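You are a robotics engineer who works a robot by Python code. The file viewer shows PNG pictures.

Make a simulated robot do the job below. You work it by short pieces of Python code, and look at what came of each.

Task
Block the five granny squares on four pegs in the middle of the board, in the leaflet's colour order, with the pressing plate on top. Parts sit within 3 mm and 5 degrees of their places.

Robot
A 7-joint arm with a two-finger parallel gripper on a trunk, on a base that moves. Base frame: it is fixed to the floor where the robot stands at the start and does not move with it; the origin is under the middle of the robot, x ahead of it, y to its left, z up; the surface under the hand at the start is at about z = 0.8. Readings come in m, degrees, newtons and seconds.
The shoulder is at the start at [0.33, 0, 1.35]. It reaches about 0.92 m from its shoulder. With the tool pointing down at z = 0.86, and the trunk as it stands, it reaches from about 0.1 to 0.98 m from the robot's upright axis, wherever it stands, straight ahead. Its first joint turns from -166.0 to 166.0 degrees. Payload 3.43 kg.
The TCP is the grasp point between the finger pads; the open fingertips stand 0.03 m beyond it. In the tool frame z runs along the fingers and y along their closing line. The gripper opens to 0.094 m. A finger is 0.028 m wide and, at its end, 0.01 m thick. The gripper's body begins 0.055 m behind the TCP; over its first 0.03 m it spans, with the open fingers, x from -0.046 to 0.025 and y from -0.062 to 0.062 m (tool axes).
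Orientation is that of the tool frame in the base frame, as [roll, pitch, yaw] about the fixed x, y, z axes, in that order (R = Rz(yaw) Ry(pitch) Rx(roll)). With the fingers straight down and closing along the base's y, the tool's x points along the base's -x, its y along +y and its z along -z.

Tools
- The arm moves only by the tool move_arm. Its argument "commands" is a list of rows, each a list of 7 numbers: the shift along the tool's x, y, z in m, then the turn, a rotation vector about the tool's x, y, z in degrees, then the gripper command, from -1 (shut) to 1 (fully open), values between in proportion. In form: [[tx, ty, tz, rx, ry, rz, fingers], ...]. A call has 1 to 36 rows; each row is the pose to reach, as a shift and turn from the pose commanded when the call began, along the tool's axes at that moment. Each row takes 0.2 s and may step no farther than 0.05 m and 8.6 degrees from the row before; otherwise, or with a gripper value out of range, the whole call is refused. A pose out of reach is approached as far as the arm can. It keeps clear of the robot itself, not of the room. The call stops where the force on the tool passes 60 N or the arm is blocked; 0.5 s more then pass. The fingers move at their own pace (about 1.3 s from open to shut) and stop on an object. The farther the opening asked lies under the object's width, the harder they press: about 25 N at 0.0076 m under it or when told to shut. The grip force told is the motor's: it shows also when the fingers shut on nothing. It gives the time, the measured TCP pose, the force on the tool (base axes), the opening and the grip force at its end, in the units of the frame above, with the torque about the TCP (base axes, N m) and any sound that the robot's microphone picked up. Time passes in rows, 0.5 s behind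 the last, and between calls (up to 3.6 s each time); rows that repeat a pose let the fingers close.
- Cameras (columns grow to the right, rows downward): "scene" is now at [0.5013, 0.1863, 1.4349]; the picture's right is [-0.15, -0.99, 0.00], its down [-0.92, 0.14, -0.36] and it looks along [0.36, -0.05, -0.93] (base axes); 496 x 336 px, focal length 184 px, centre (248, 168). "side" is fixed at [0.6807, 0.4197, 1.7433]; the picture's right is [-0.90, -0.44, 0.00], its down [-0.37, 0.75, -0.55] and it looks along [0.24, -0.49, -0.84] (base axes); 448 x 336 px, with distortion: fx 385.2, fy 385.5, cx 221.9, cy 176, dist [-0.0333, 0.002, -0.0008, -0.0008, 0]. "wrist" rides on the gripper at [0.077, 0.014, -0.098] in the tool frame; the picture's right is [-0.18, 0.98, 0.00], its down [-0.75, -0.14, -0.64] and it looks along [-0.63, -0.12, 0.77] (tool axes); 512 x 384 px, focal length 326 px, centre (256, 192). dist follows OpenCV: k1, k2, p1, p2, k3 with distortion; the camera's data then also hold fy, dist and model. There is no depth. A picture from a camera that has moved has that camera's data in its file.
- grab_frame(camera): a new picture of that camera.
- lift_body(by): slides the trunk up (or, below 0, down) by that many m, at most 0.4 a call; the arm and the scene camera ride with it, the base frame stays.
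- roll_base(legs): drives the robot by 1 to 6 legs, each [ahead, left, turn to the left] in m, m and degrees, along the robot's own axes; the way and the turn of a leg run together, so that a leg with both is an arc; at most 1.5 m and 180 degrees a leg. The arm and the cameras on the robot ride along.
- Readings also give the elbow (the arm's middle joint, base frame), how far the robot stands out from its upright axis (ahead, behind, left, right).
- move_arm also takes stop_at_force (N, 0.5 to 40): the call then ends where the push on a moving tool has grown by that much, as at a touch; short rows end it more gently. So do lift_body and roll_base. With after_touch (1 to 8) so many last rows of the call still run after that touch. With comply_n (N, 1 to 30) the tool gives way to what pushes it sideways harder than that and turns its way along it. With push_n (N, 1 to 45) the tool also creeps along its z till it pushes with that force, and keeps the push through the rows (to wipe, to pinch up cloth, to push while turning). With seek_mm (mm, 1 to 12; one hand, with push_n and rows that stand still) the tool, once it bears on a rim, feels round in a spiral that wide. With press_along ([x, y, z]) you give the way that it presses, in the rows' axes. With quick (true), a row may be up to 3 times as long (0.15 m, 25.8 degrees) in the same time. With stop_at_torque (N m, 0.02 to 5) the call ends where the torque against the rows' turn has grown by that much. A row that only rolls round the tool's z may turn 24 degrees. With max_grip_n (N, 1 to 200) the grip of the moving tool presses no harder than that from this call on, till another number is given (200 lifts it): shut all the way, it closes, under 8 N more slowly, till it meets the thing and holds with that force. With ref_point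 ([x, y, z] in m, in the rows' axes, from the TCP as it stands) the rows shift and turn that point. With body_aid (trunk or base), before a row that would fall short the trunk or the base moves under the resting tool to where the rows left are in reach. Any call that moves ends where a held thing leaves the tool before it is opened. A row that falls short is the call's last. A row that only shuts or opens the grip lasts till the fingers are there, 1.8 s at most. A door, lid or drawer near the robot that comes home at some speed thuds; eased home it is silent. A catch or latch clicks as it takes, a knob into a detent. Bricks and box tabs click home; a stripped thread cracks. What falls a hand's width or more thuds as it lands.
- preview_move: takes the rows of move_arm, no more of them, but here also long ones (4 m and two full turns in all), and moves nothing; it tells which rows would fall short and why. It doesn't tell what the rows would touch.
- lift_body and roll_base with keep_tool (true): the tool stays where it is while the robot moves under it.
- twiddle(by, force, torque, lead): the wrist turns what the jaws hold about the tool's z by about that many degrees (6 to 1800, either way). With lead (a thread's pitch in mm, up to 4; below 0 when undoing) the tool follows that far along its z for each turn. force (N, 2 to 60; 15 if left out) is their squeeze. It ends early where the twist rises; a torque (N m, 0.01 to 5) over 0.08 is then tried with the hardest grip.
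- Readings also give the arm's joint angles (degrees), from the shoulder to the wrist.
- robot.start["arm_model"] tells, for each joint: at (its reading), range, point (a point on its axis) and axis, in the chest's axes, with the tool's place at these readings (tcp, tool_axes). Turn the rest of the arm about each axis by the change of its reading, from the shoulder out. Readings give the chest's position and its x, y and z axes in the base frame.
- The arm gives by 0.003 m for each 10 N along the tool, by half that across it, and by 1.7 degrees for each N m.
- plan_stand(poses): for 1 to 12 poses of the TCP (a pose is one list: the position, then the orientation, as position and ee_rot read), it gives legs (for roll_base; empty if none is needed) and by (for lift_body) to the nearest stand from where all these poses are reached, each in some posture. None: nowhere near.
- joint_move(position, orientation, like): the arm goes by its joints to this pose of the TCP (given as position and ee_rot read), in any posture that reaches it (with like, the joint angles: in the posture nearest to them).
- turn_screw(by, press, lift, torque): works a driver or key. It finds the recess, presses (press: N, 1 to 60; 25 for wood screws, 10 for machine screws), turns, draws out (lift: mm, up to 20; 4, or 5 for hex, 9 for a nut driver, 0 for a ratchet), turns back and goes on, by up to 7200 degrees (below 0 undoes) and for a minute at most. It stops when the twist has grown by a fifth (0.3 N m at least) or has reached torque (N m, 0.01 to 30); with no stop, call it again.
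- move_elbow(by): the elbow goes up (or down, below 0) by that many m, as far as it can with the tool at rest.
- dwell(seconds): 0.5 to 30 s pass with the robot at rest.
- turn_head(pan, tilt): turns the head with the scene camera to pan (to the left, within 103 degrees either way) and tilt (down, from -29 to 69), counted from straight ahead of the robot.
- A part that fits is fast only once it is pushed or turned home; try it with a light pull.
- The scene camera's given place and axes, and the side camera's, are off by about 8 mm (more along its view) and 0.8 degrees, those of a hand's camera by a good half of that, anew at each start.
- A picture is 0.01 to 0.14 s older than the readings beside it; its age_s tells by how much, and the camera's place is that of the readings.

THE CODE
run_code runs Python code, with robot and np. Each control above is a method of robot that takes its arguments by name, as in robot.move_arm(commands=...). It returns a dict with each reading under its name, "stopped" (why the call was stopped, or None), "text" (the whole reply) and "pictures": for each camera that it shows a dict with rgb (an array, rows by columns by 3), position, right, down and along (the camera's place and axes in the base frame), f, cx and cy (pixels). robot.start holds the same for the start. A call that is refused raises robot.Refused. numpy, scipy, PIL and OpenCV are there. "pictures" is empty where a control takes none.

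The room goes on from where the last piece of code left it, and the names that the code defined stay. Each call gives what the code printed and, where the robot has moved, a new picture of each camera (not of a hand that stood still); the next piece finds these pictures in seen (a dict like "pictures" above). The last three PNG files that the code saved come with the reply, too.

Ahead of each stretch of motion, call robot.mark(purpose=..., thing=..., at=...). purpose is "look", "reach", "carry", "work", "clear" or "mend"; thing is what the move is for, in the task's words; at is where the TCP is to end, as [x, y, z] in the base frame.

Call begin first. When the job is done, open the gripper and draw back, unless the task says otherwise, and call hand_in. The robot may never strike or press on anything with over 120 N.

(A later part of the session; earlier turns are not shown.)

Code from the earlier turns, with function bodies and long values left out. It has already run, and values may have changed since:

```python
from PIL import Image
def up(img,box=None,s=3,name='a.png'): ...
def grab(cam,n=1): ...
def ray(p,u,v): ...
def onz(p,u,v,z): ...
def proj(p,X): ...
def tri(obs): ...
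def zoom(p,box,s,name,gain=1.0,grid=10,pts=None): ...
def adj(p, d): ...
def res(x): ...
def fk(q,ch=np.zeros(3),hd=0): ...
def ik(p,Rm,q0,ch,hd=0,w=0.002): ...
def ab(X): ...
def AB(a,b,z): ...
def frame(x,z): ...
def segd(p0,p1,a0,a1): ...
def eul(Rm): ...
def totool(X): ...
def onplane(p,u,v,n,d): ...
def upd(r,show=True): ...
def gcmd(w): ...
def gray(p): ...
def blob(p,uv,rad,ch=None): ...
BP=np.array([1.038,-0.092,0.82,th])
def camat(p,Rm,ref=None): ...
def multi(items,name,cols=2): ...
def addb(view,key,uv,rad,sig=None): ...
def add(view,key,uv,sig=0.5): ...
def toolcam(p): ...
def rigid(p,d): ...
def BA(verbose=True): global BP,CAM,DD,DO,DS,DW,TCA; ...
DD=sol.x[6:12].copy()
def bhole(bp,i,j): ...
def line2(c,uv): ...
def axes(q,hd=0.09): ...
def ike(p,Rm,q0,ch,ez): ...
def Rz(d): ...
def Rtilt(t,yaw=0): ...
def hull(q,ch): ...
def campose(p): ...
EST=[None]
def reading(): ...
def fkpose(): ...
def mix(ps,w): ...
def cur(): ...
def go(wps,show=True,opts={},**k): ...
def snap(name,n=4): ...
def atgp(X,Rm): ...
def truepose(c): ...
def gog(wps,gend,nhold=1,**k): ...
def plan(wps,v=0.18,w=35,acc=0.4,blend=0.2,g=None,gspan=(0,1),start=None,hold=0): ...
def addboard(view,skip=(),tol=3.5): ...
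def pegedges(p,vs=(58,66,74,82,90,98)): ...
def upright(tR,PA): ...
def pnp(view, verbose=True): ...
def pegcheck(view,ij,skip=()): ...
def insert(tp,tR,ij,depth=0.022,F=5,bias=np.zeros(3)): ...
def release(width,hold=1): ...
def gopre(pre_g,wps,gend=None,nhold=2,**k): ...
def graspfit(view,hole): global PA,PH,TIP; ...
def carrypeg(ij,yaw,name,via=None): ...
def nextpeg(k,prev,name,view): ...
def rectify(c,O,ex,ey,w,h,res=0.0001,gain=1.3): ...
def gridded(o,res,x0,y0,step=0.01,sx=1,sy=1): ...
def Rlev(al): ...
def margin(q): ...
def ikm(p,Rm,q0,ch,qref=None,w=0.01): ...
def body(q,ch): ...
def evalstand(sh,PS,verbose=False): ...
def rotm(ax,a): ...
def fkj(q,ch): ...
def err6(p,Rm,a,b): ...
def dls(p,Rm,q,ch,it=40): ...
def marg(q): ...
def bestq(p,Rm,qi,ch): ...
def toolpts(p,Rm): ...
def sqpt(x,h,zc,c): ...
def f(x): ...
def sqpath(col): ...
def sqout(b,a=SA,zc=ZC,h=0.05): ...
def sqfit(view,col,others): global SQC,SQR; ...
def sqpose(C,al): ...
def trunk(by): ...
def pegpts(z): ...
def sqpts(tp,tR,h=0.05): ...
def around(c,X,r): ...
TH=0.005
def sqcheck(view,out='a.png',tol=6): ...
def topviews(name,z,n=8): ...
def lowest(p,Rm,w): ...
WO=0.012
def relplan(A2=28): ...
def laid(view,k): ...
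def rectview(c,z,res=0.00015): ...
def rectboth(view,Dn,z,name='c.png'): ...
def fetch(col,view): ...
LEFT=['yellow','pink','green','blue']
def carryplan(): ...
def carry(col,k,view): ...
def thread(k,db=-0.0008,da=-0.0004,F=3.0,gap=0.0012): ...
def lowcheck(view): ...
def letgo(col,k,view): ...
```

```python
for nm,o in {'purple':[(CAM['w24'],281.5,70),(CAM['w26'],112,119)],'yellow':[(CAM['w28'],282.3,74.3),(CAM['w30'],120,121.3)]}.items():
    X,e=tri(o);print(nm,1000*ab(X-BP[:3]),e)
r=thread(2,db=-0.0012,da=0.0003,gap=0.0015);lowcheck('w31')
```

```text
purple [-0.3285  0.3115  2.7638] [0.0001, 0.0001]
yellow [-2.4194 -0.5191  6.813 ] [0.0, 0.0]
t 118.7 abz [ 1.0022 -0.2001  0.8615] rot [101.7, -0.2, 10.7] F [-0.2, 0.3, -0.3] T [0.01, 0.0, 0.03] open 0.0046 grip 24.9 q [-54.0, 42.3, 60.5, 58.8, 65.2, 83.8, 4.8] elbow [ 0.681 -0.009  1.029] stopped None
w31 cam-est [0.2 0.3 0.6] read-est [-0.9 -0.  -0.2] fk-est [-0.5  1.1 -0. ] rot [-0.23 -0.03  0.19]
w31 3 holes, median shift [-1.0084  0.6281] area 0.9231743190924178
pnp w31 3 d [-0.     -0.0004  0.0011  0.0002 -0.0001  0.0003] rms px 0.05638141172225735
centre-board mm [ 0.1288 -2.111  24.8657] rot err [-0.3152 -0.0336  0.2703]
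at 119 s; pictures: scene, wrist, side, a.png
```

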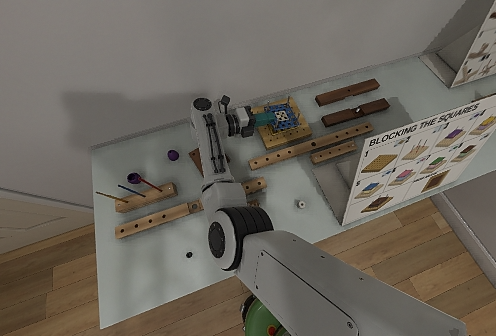

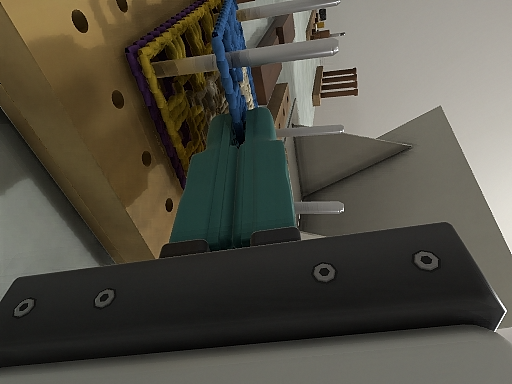

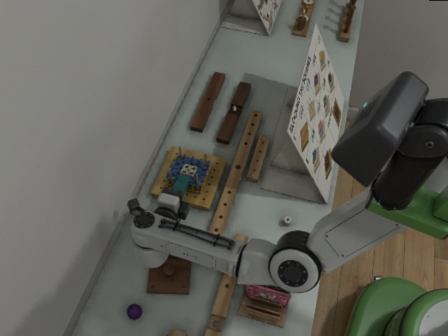

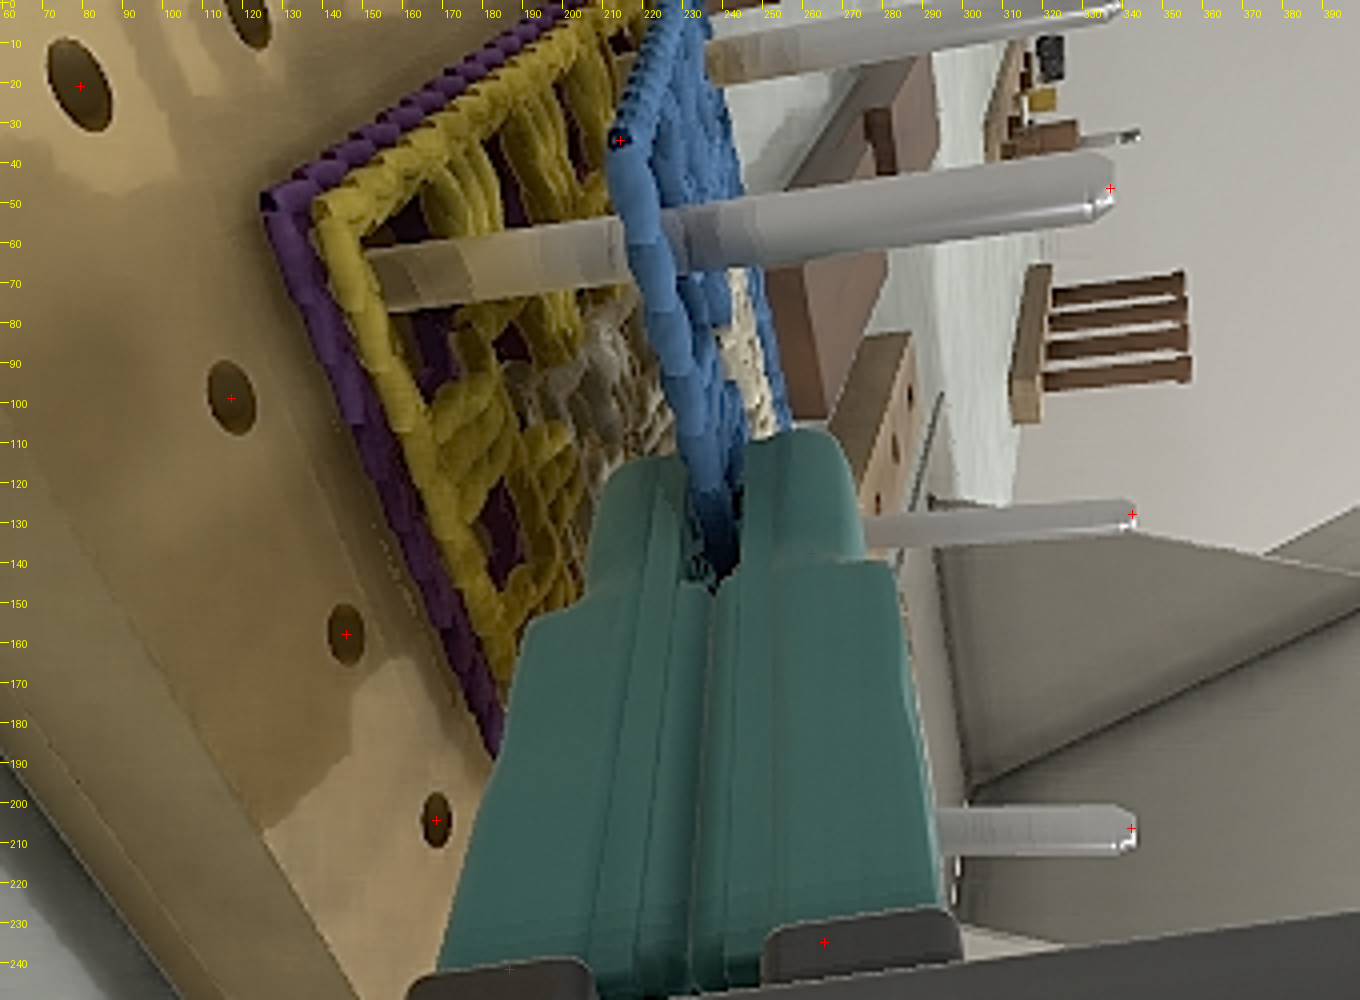

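```python
for nm,v,uv,k in [('purple','w31',(126.5,49.5),0),('yellow','w31',(139.5,51.3),1),('purple','w27',(144.5,45.7),0),('purple','w28',(203.7,8),0),('yellow','w28',(213,9.5),1)]:
    print(nm,v,1000*ab(onz(CAM[v],*uv,BP[2]+(k+.5)*TH)-BP[:3]))
for nm,v,uv,k in [('purple c','w26',(112,119),0),('purple c','w24',(281.5,70),0),('yellow c','w30',(120,121.3),1),('yellow c','w28',(282.3,74.3),1)]:
    print(nm,v,1000*ab(onz(CAM[v],*uv,BP[2]+(k+.5)*TH)-BP[:3]))
a=rectview(CAM['w26'],BP[2]+0.0025,0.0002);b=rectview(CAM['w30'],BP[2]+0.0075,0.0002);o=Image.new('RGB',(1500,750));o.paste(a,(0,0));o.paste(b,(750,0));o.save('a.png')
```

```text
purple w31 [49.739  49.4846  2.5   ]
yellow w31 [48.6271 49.9444  7.5   ]
purple w27 [49.3039 49.685   2.5   ]
purple w28 [49.3728 49.8903  2.5   ]
yellow w28 [48.4273 49.5041  7.5   ]
purple c w26 [-0.6253  0.0166  2.5   ]
purple c w24 [-0.344  -0.0779  2.5   ]
yellow c w30 [-2.0301  0.2697  7.5   ]
yellow c w28 [-1.93   0.534  7.5  ]
at 119 s; pictures: a.png
```

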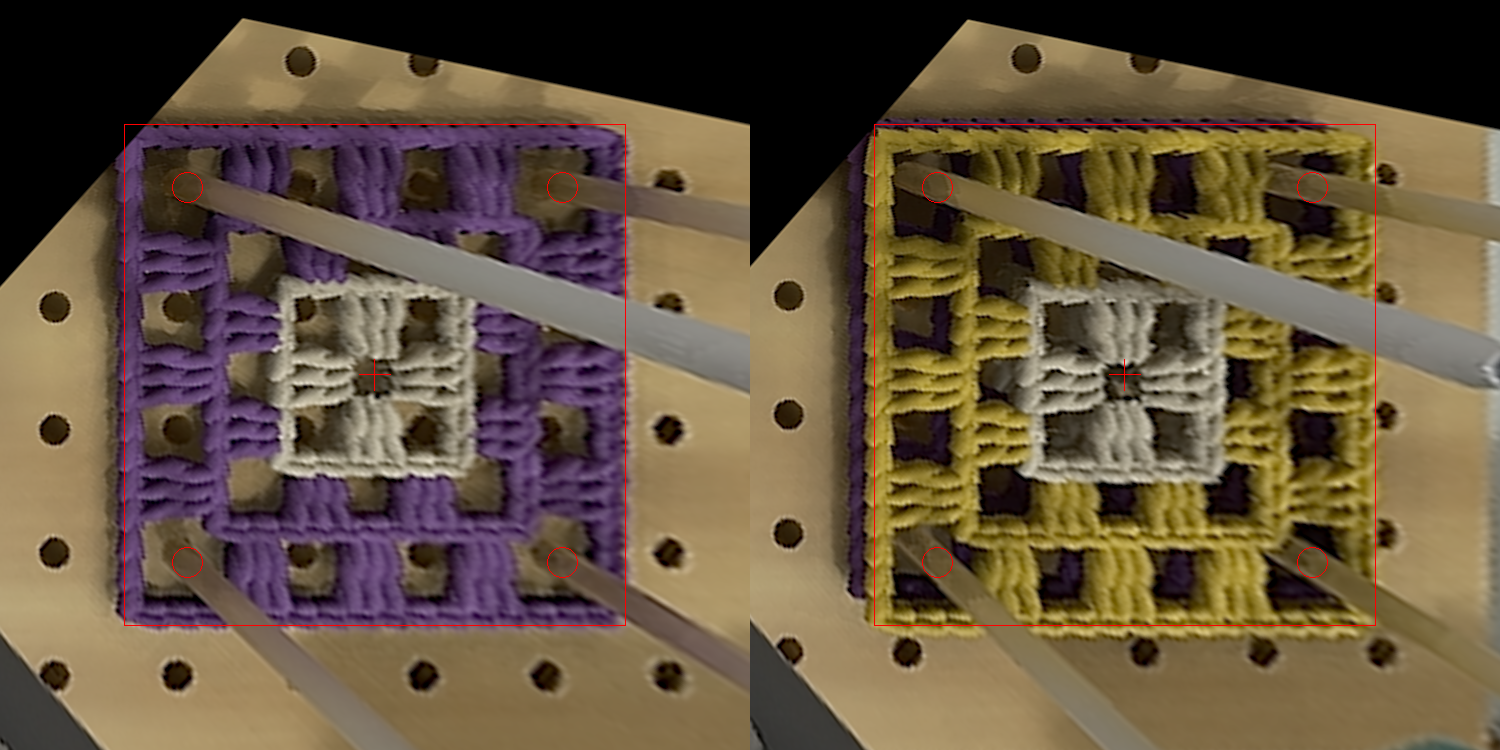

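```python
letgo('blue',2,'w32')
```

```text
t 121.3 abz [ 1.0009 -0.1643  0.877 ] rot [123.5, -0.4, 10.6] F [1.0, -0.1, 0.1] T [0.01, 0.01, 0.01] open 0.0122 grip 0.0 q [-63.8, 46.5, 72.0, 78.0, 81.5, 79.2, -12.2] elbow [0.658 0.033 1.044] stopped None
w32 cam-est [ 0.4  0.8 -1.4] read-est [-1.6  0.6 -0.9] fk-est [-0.2  2.7 -1. ] rot [-0.16 -0.03  0.08]
w32 2 holes, median shift [-0.3664 -0.0252] area 0.9137414261667409
pnp w32 2 d [ 0.0002  0.     -0.     -0.      0.0001  0.0001] rms px 0.019945746066558512
at 121 s; pictures: scene, wrist, side, a.png, c.png
```

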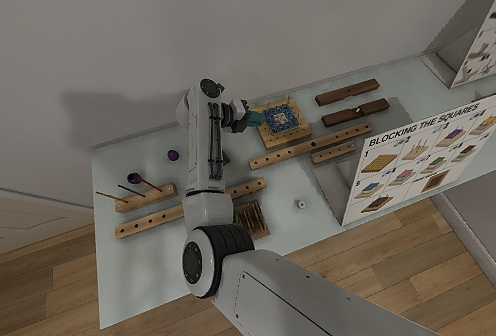

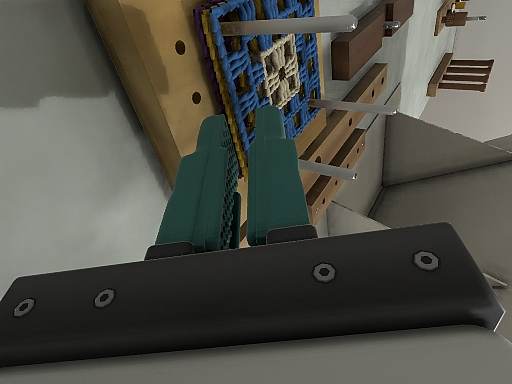

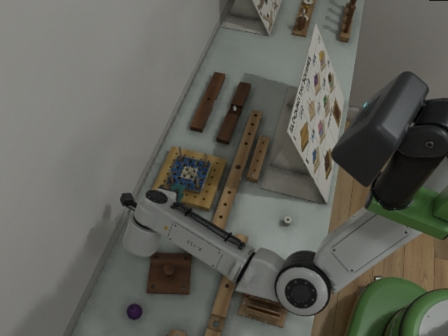

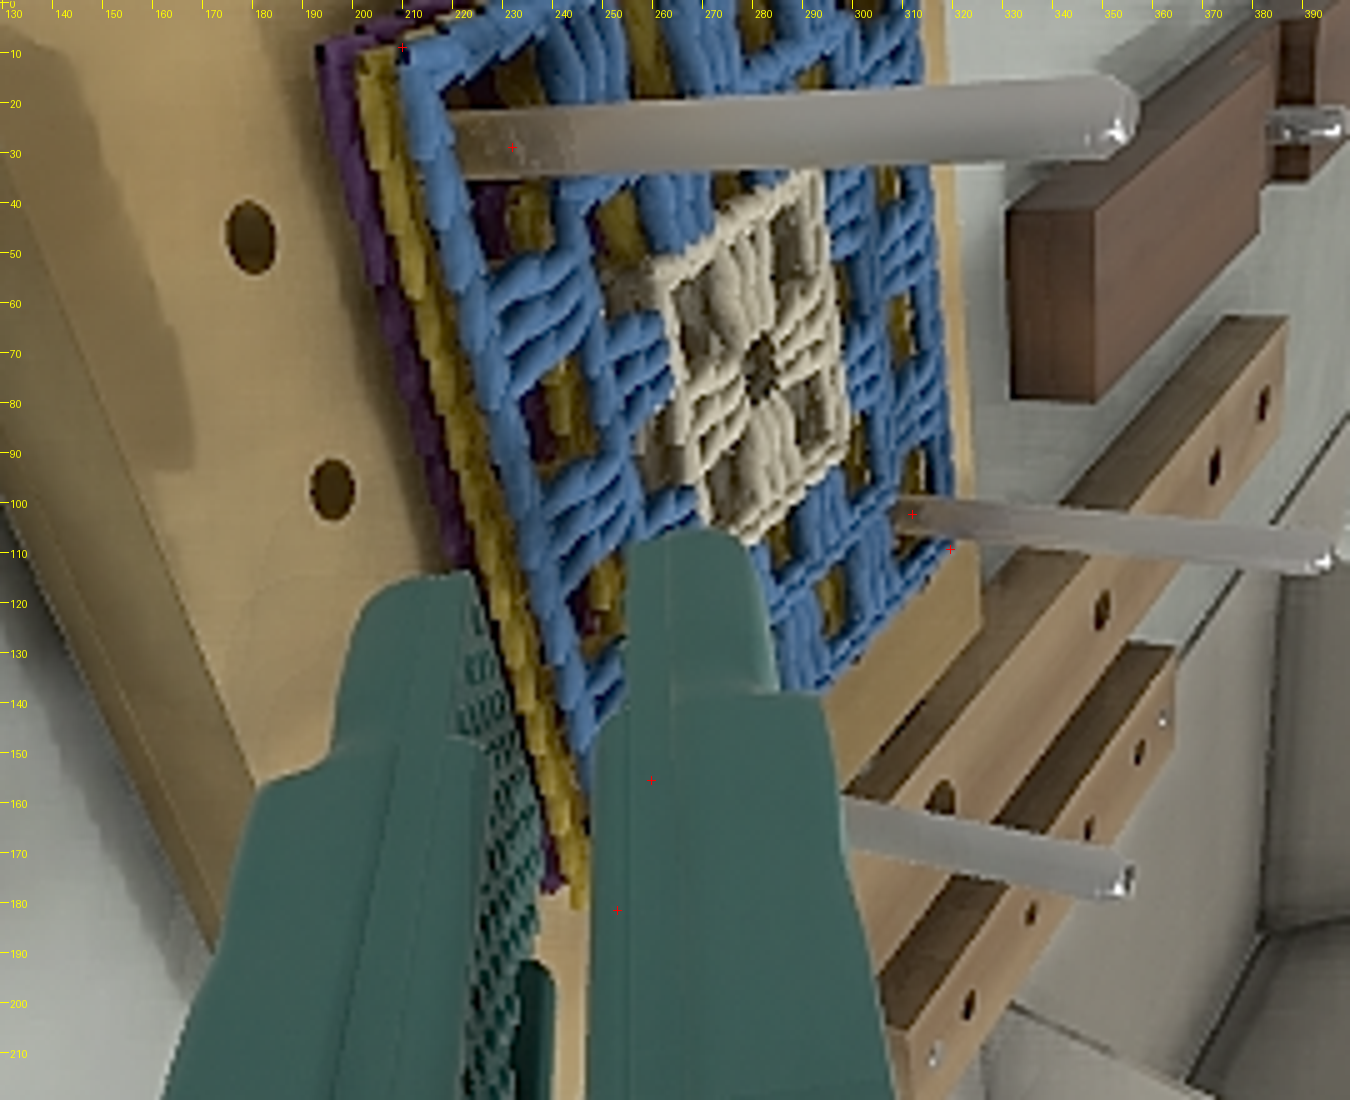

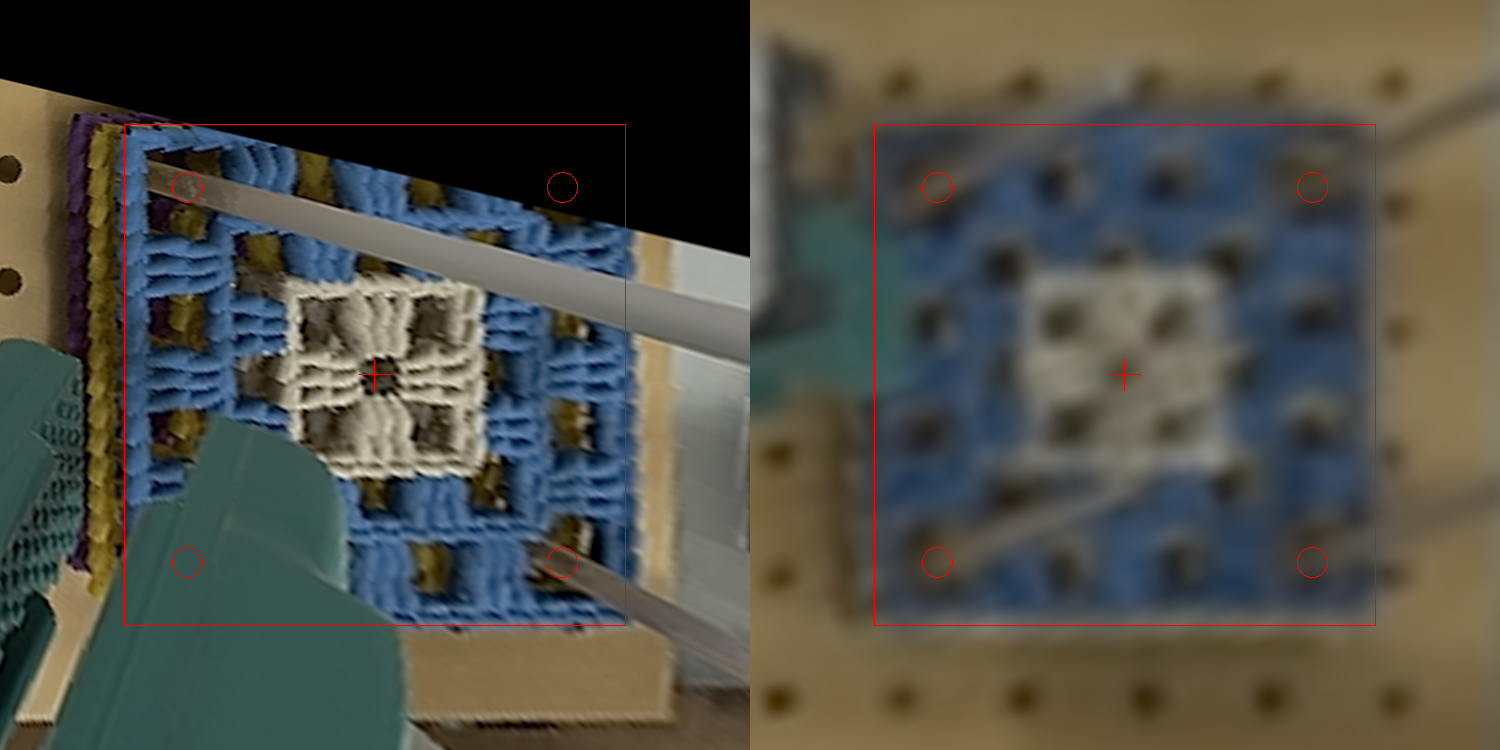

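```python
fetch('pink','w33')
```

```text
t 123.2 abz [ 1.0007 -0.1642  0.9864] rot [123.4, -0.3, 10.6] F [0.7, 0.4, -0.5] T [0.02, -0.01, -0.01] open 0.0122 grip 0.1 q [-63.8, 46.5, 71.8, 78.2, 81.6, 79.4, -12.4] elbow [0.658 0.033 1.15 ] stopped None
t 127.8 abz [0.7157 0.0198 0.9247] rot [-179.7, 0.0, 9.7] F [-0.6, -1.5, -0.3] T [0.01, -0.02, 0.01] open 0.0046 grip 25.5 q [-121.4, 54.9, 128.2, 129.0, 140.2, 88.4, -30.7] elbow [0.391 0.112 1.166] stopped None
w33 cam-est [0.9 0.6 1.5] read-est [0.2 0.9 1. ] fk-est [-1.3  1.4  2. ] rot [ 0.19  0.04 -0.27]
at 128 s; pictures: scene, wrist, side, a.png
```

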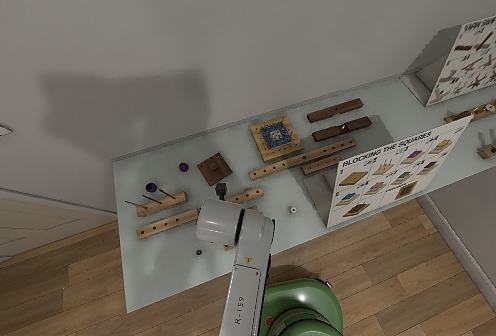

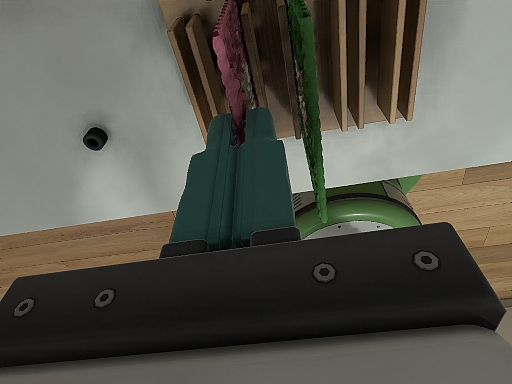

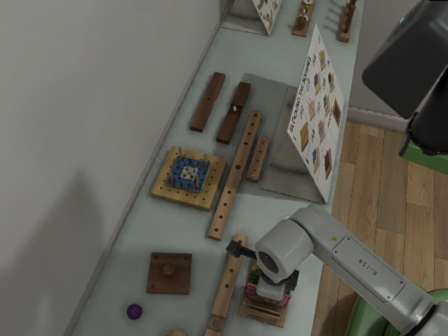

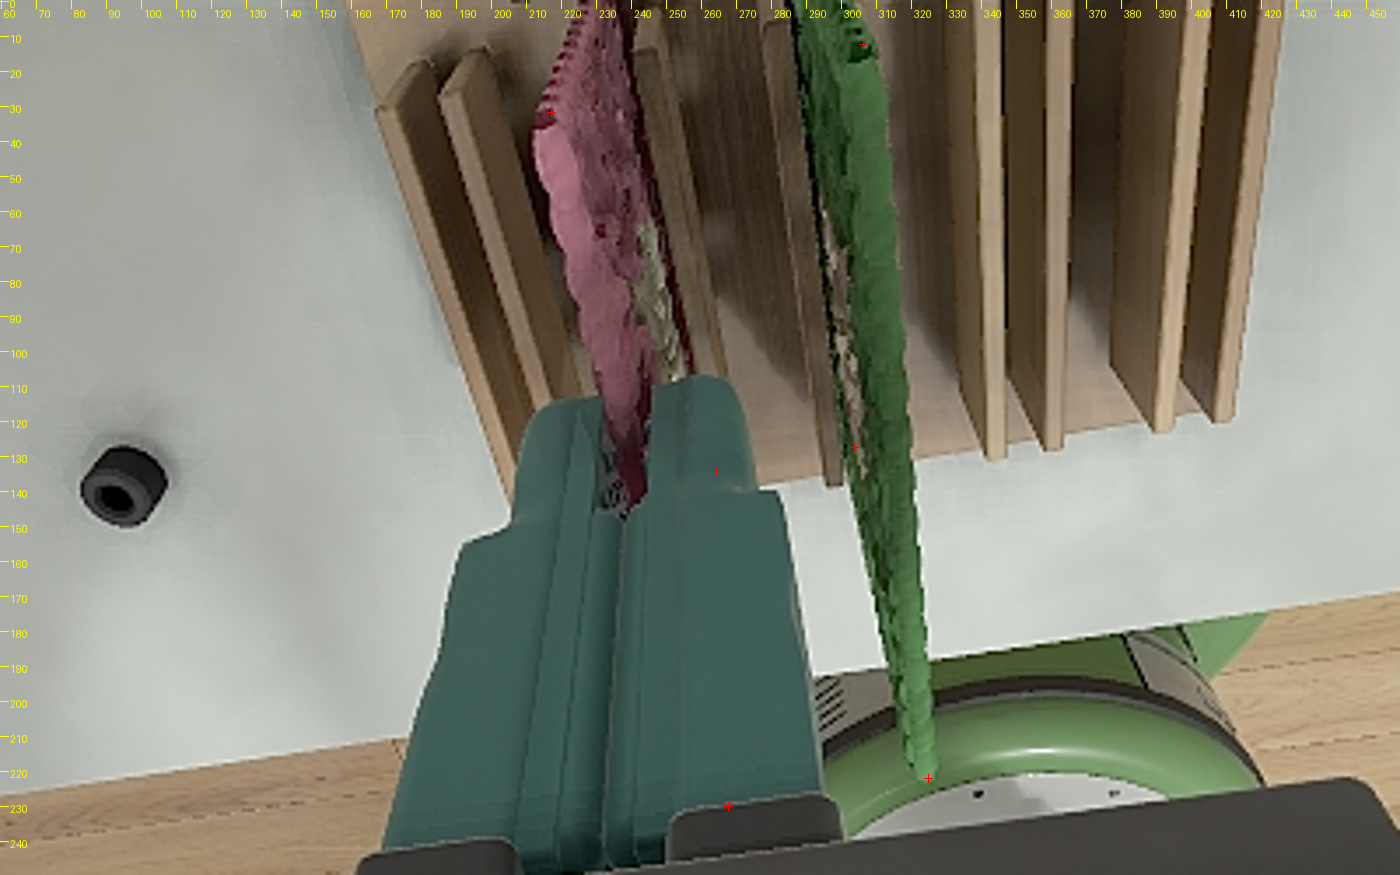

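```python
sqfit('w33','pink',[('pink',(1,1),(215,33.5)),('green',(1,1),(305.5,14.2)),('green',(-1,1),(323.3,221.7))])
LEFT.remove('pink');carry('pink',3,'w34')
```

```text
d [ 0.0004 -0.0003 -0.0004 -0.0001  0.0003  0.0001] res [ 1.  -0.4 -1.  -0.4  0.4  0.9] centre in tool [-0.0013  0.0006  0.0678] down in tool [0.0002 0.0041 1.    ]
t 131.9 abz [ 1.0034 -0.1962  1.0392] rot [102.0, 0.0, 10.4] F [0.1, 0.2, -0.2] T [0.0, 0.0, -0.02] open 0.0046 grip 24.9 q [-60.3, 43.3, 62.4, 73.2, 65.2, 82.8, -7.1] elbow [0.666 0.018 1.143] stopped None
t 133.9 abz [ 1.0034 -0.1964  0.9294] rot [102.0, 0.1, 10.3] F [-0.2, -0.6, 0.0] T [-0.01, 0.03, 0.02] open 0.0046 grip 24.7 q [-60.3, 43.3, 62.3, 73.3, 65.3, 82.9, -7.3] elbow [0.664 0.012 1.032] stopped None
w34 cam-est [0.3 0.1 1. ] read-est [-0.   0.4  0.3] fk-est [-0.5  0.3  1.3] rot [-0.12  0.09  0.16]
w34 3 holes, median shift [3.2109 0.2784] area 0.9013614961410095
pnp w34 3 d [-0.001  -0.0001 -0.0006  0.0004 -0.0006 -0.0005] rms px 0.033302142164798695
centre-board mm [ 1.2513 -0.5278 91.2501] rot err [-0.0684  0.1316  0.3504]
at 134 s; pictures: scene, wrist, side, a.png, b.png
```

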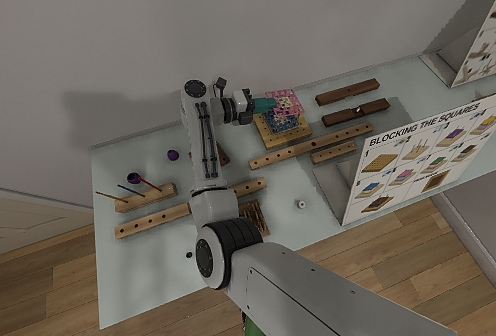

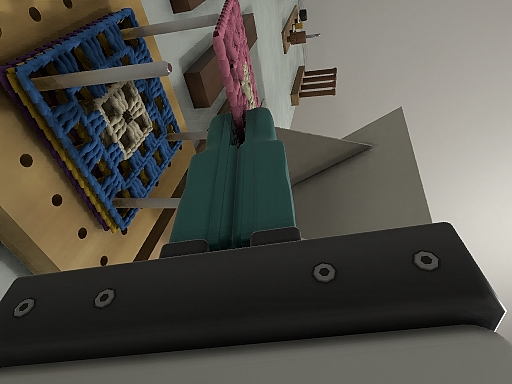

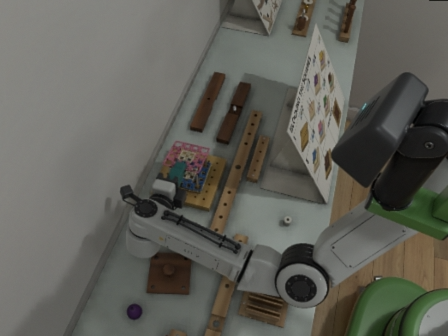

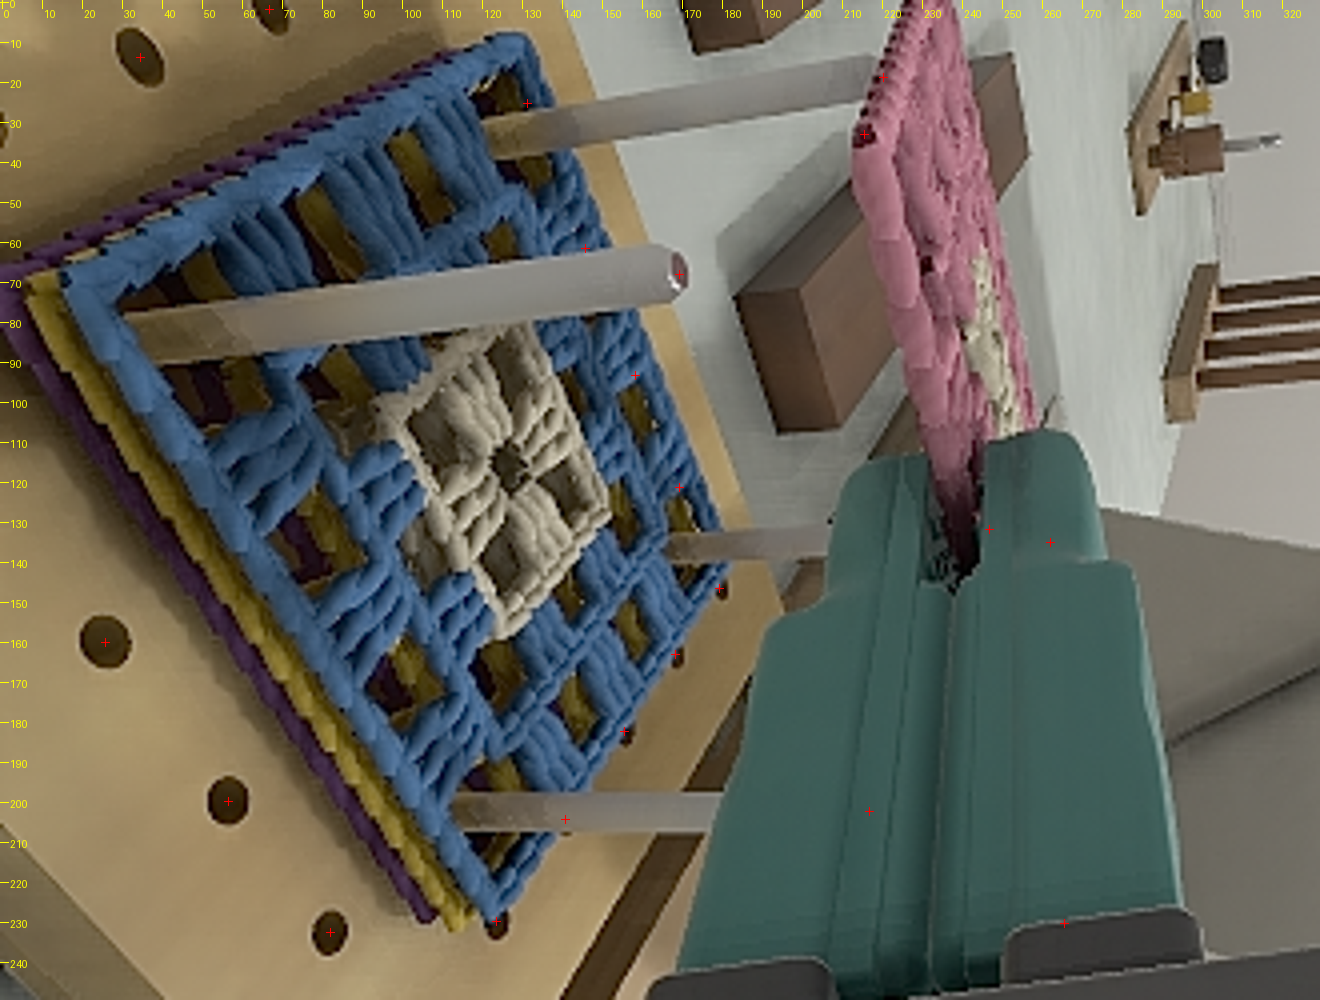

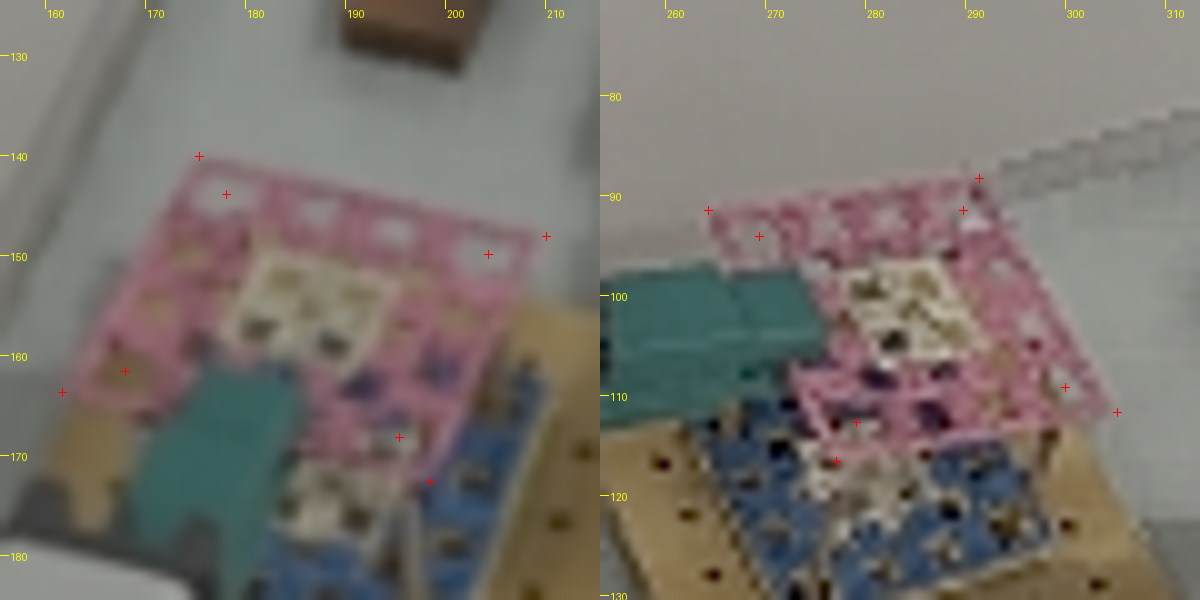

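```python
r=thread(3,db=-0.0008,da=0.0003,gap=0.0012);lowcheck('w35')
```

```text
t 137.1 abz [ 1.0025 -0.1963  0.8665] rot [102.0, 0.2, 9.8] F [-0.1, -0.5, -0.2] T [0.0, -0.01, 0.04] open 0.0046 grip 25.4 q [-53.6, 43.4, 60.4, 58.0, 64.7, 84.9, 4.5] elbow [ 0.685 -0.008  1.034] stopped None
w35 cam-est [ 1.3 -0.4 -0.1] read-est [-1.   0.2 -0.5] fk-est [ 0.2 -0.3  0.6] rot [-0.1   0.1  -0.24]
w35 4 holes, median shift [ 1.1708 -0.5516] area 0.9043330448737636
pnp w35 4 d [-0.0005  0.0002  0.0001 -0.     -0.0004  0.0001] rms px 0.058073345121855593
centre-board mm [ 0.7344 -0.9863 28.3813] rot err [-0.0717  0.1508 -0.2881]
at 137 s; pictures: scene, wrist, side, a.png
```

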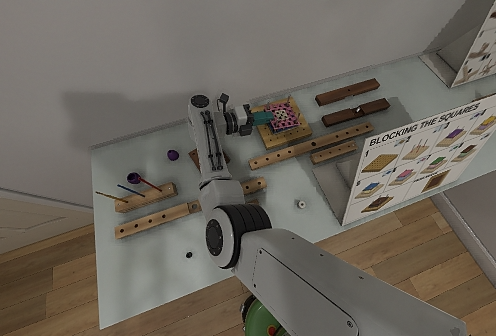

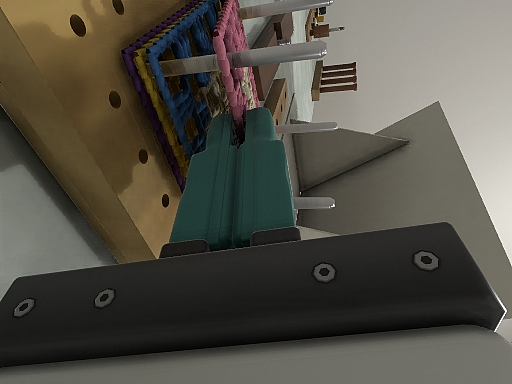

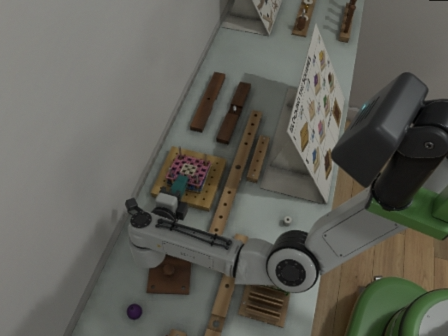

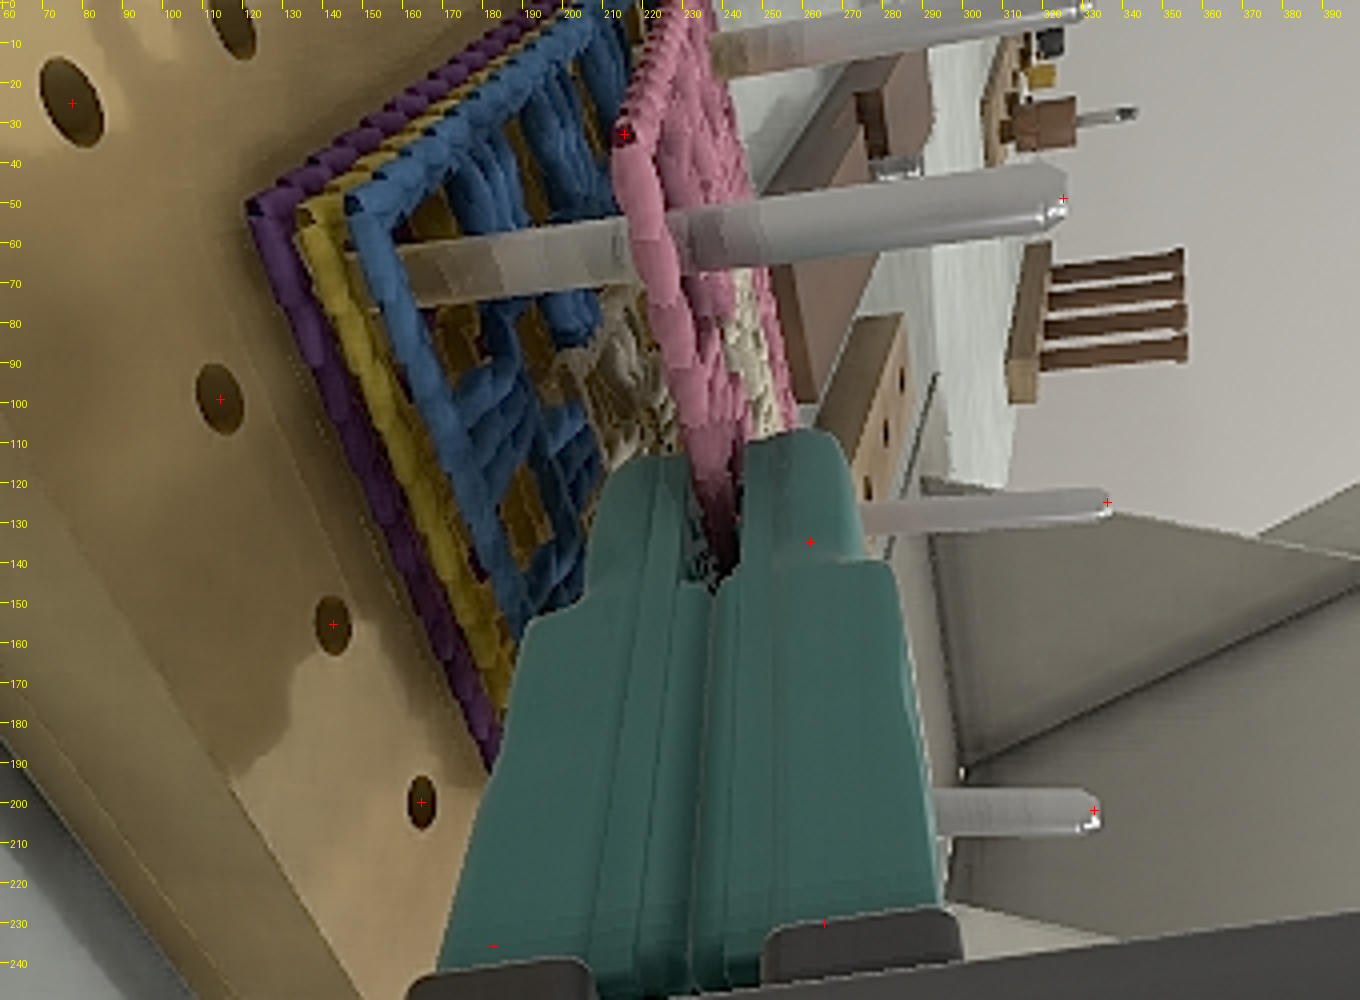

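```python
letgo('pink',3,'w36')
```

```text
t 139.6 abz [ 1.0026 -0.1615  0.8834] rot [124.0, 0.0, 10.0] F [0.2, -0.5, 0.0] T [0.01, 0.0, 0.0] open 0.0124 grip 0.1 q [-63.8, 47.4, 72.1, 78.4, 81.1, 79.9, -12.9] elbow [0.659 0.036 1.049] stopped None
w36 cam-est [-0.9 -0.4 -0.2] read-est [-1.5  0.  -0.2] fk-est [-2.4 -0.4  0.4] rot [ 0.05 -0.19  0.18]
w36 2 holes, median shift [ 1.3814 -0.0909] area 0.9135048130313583
pnp w36 2 d [-0.0007 -0.      0.0002  0.     -0.0003 -0.0001] rms px 0.0545019734842828
at 140 s; pictures: scene, wrist, side, a.png, c.png
```

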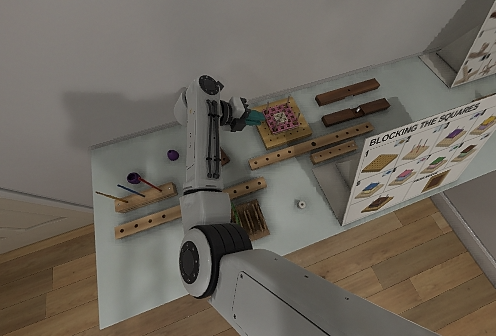

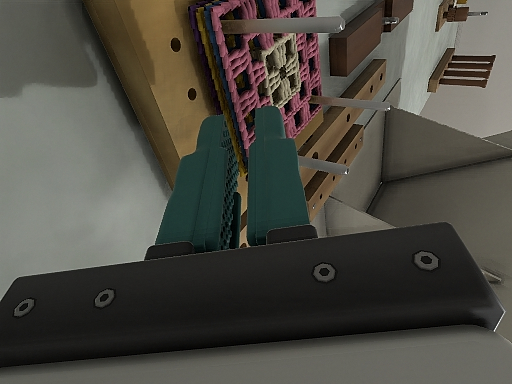

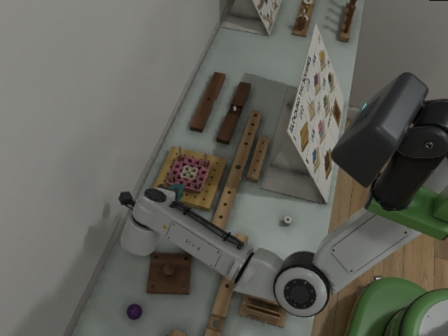

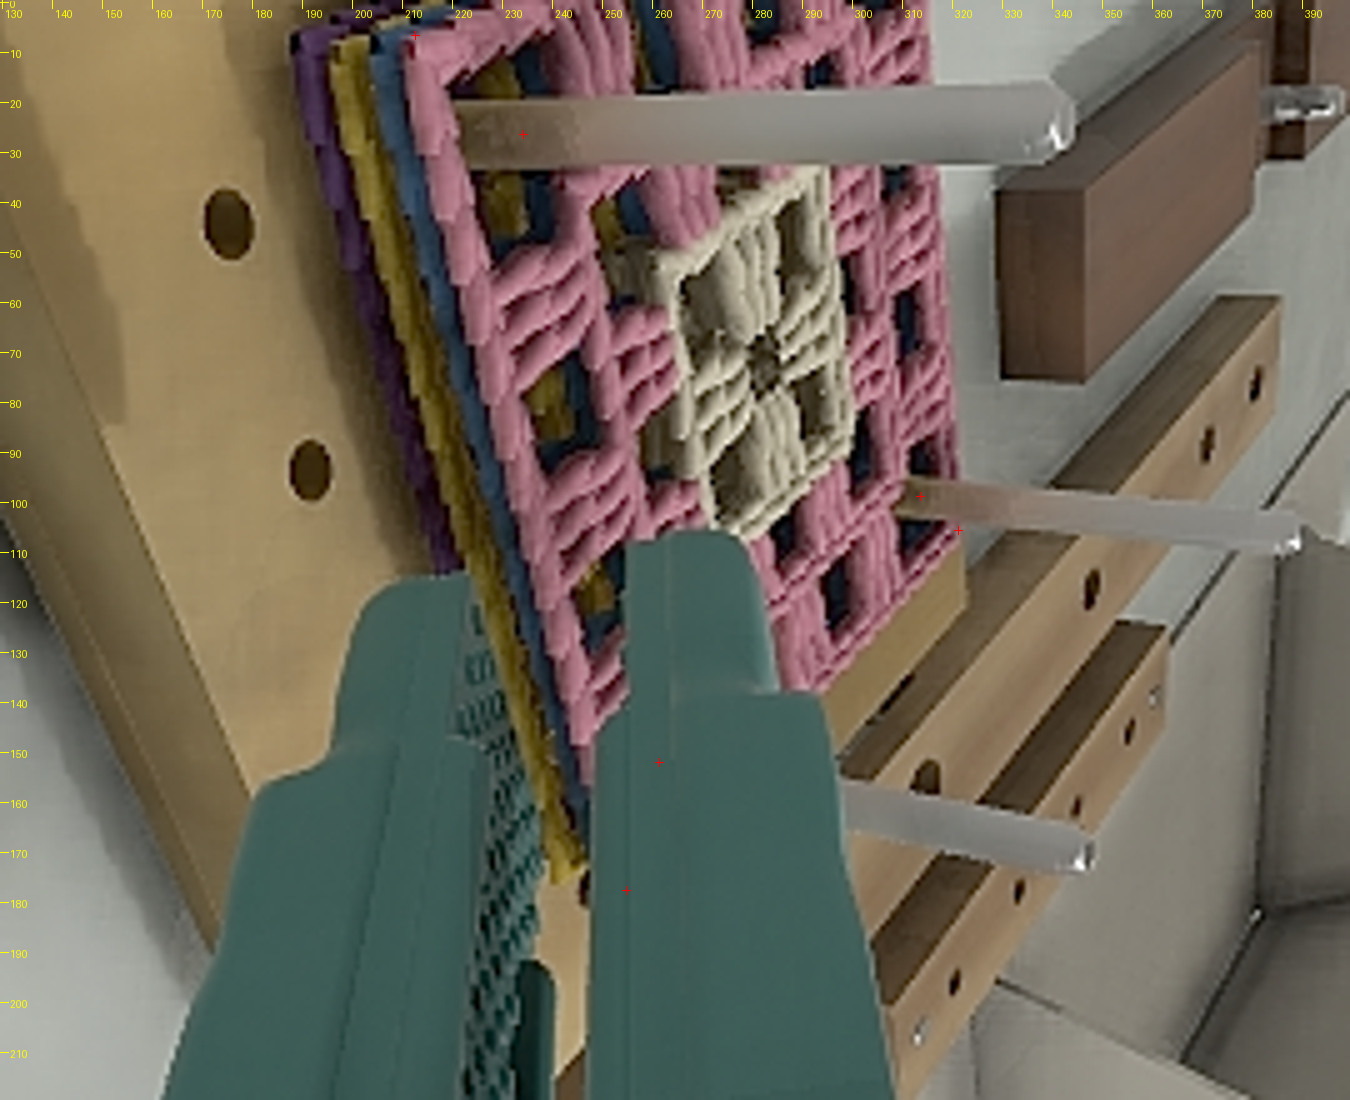

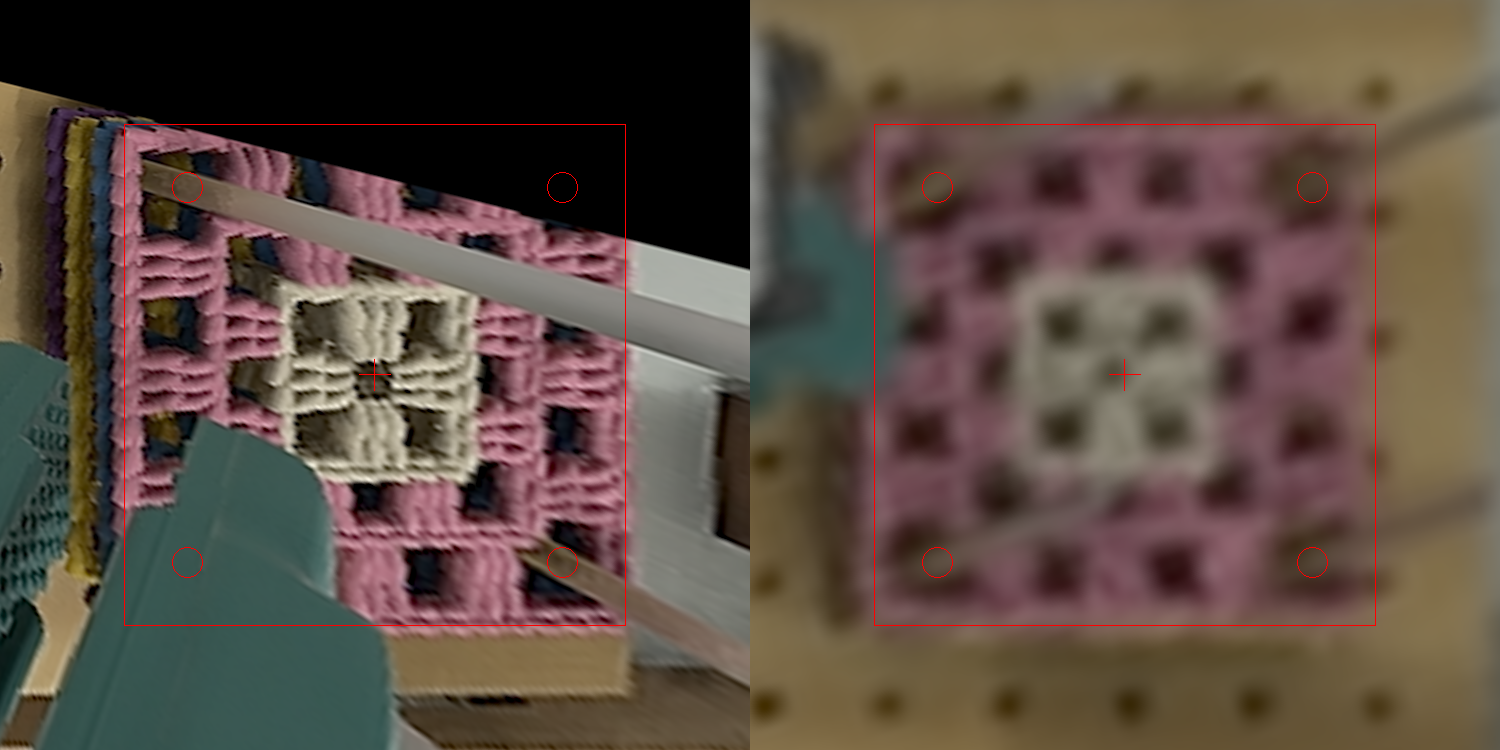

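```python
fetch('green','w37')
```

```text
t 141.6 abz [ 1.0025 -0.1633  0.9929] rot [123.9, 0.0, 10.1] F [-0.1, -0.4, -1.3] T [0.02, 0.01, 0.03] open 0.0124 grip 0.1 q [-63.7, 47.3, 71.7, 78.6, 81.3, 80.1, -13.1] elbow [0.663 0.036 1.158] stopped None
t 146.0 abz [ 0.7155 -0.0107  0.9242] rot [-179.8, -0.2, 9.9] F [0.8, -0.6, 0.8] T [-0.01, -0.03, 0.0] open 0.0041 grip 25.3 q [-119.6, 54.5, 131.4, 131.3, 142.6, 88.7, -35.9] elbow [0.398 0.112 1.164] stopped None
w37 cam-est [ 0.9 -0.2  0.2] read-est [0.  0.5 0.6] fk-est [-0.6  0.7  0.9] rot [ 0.09 -0.14 -0.13]
at 146 s; pictures: scene, wrist, side, a.png
```

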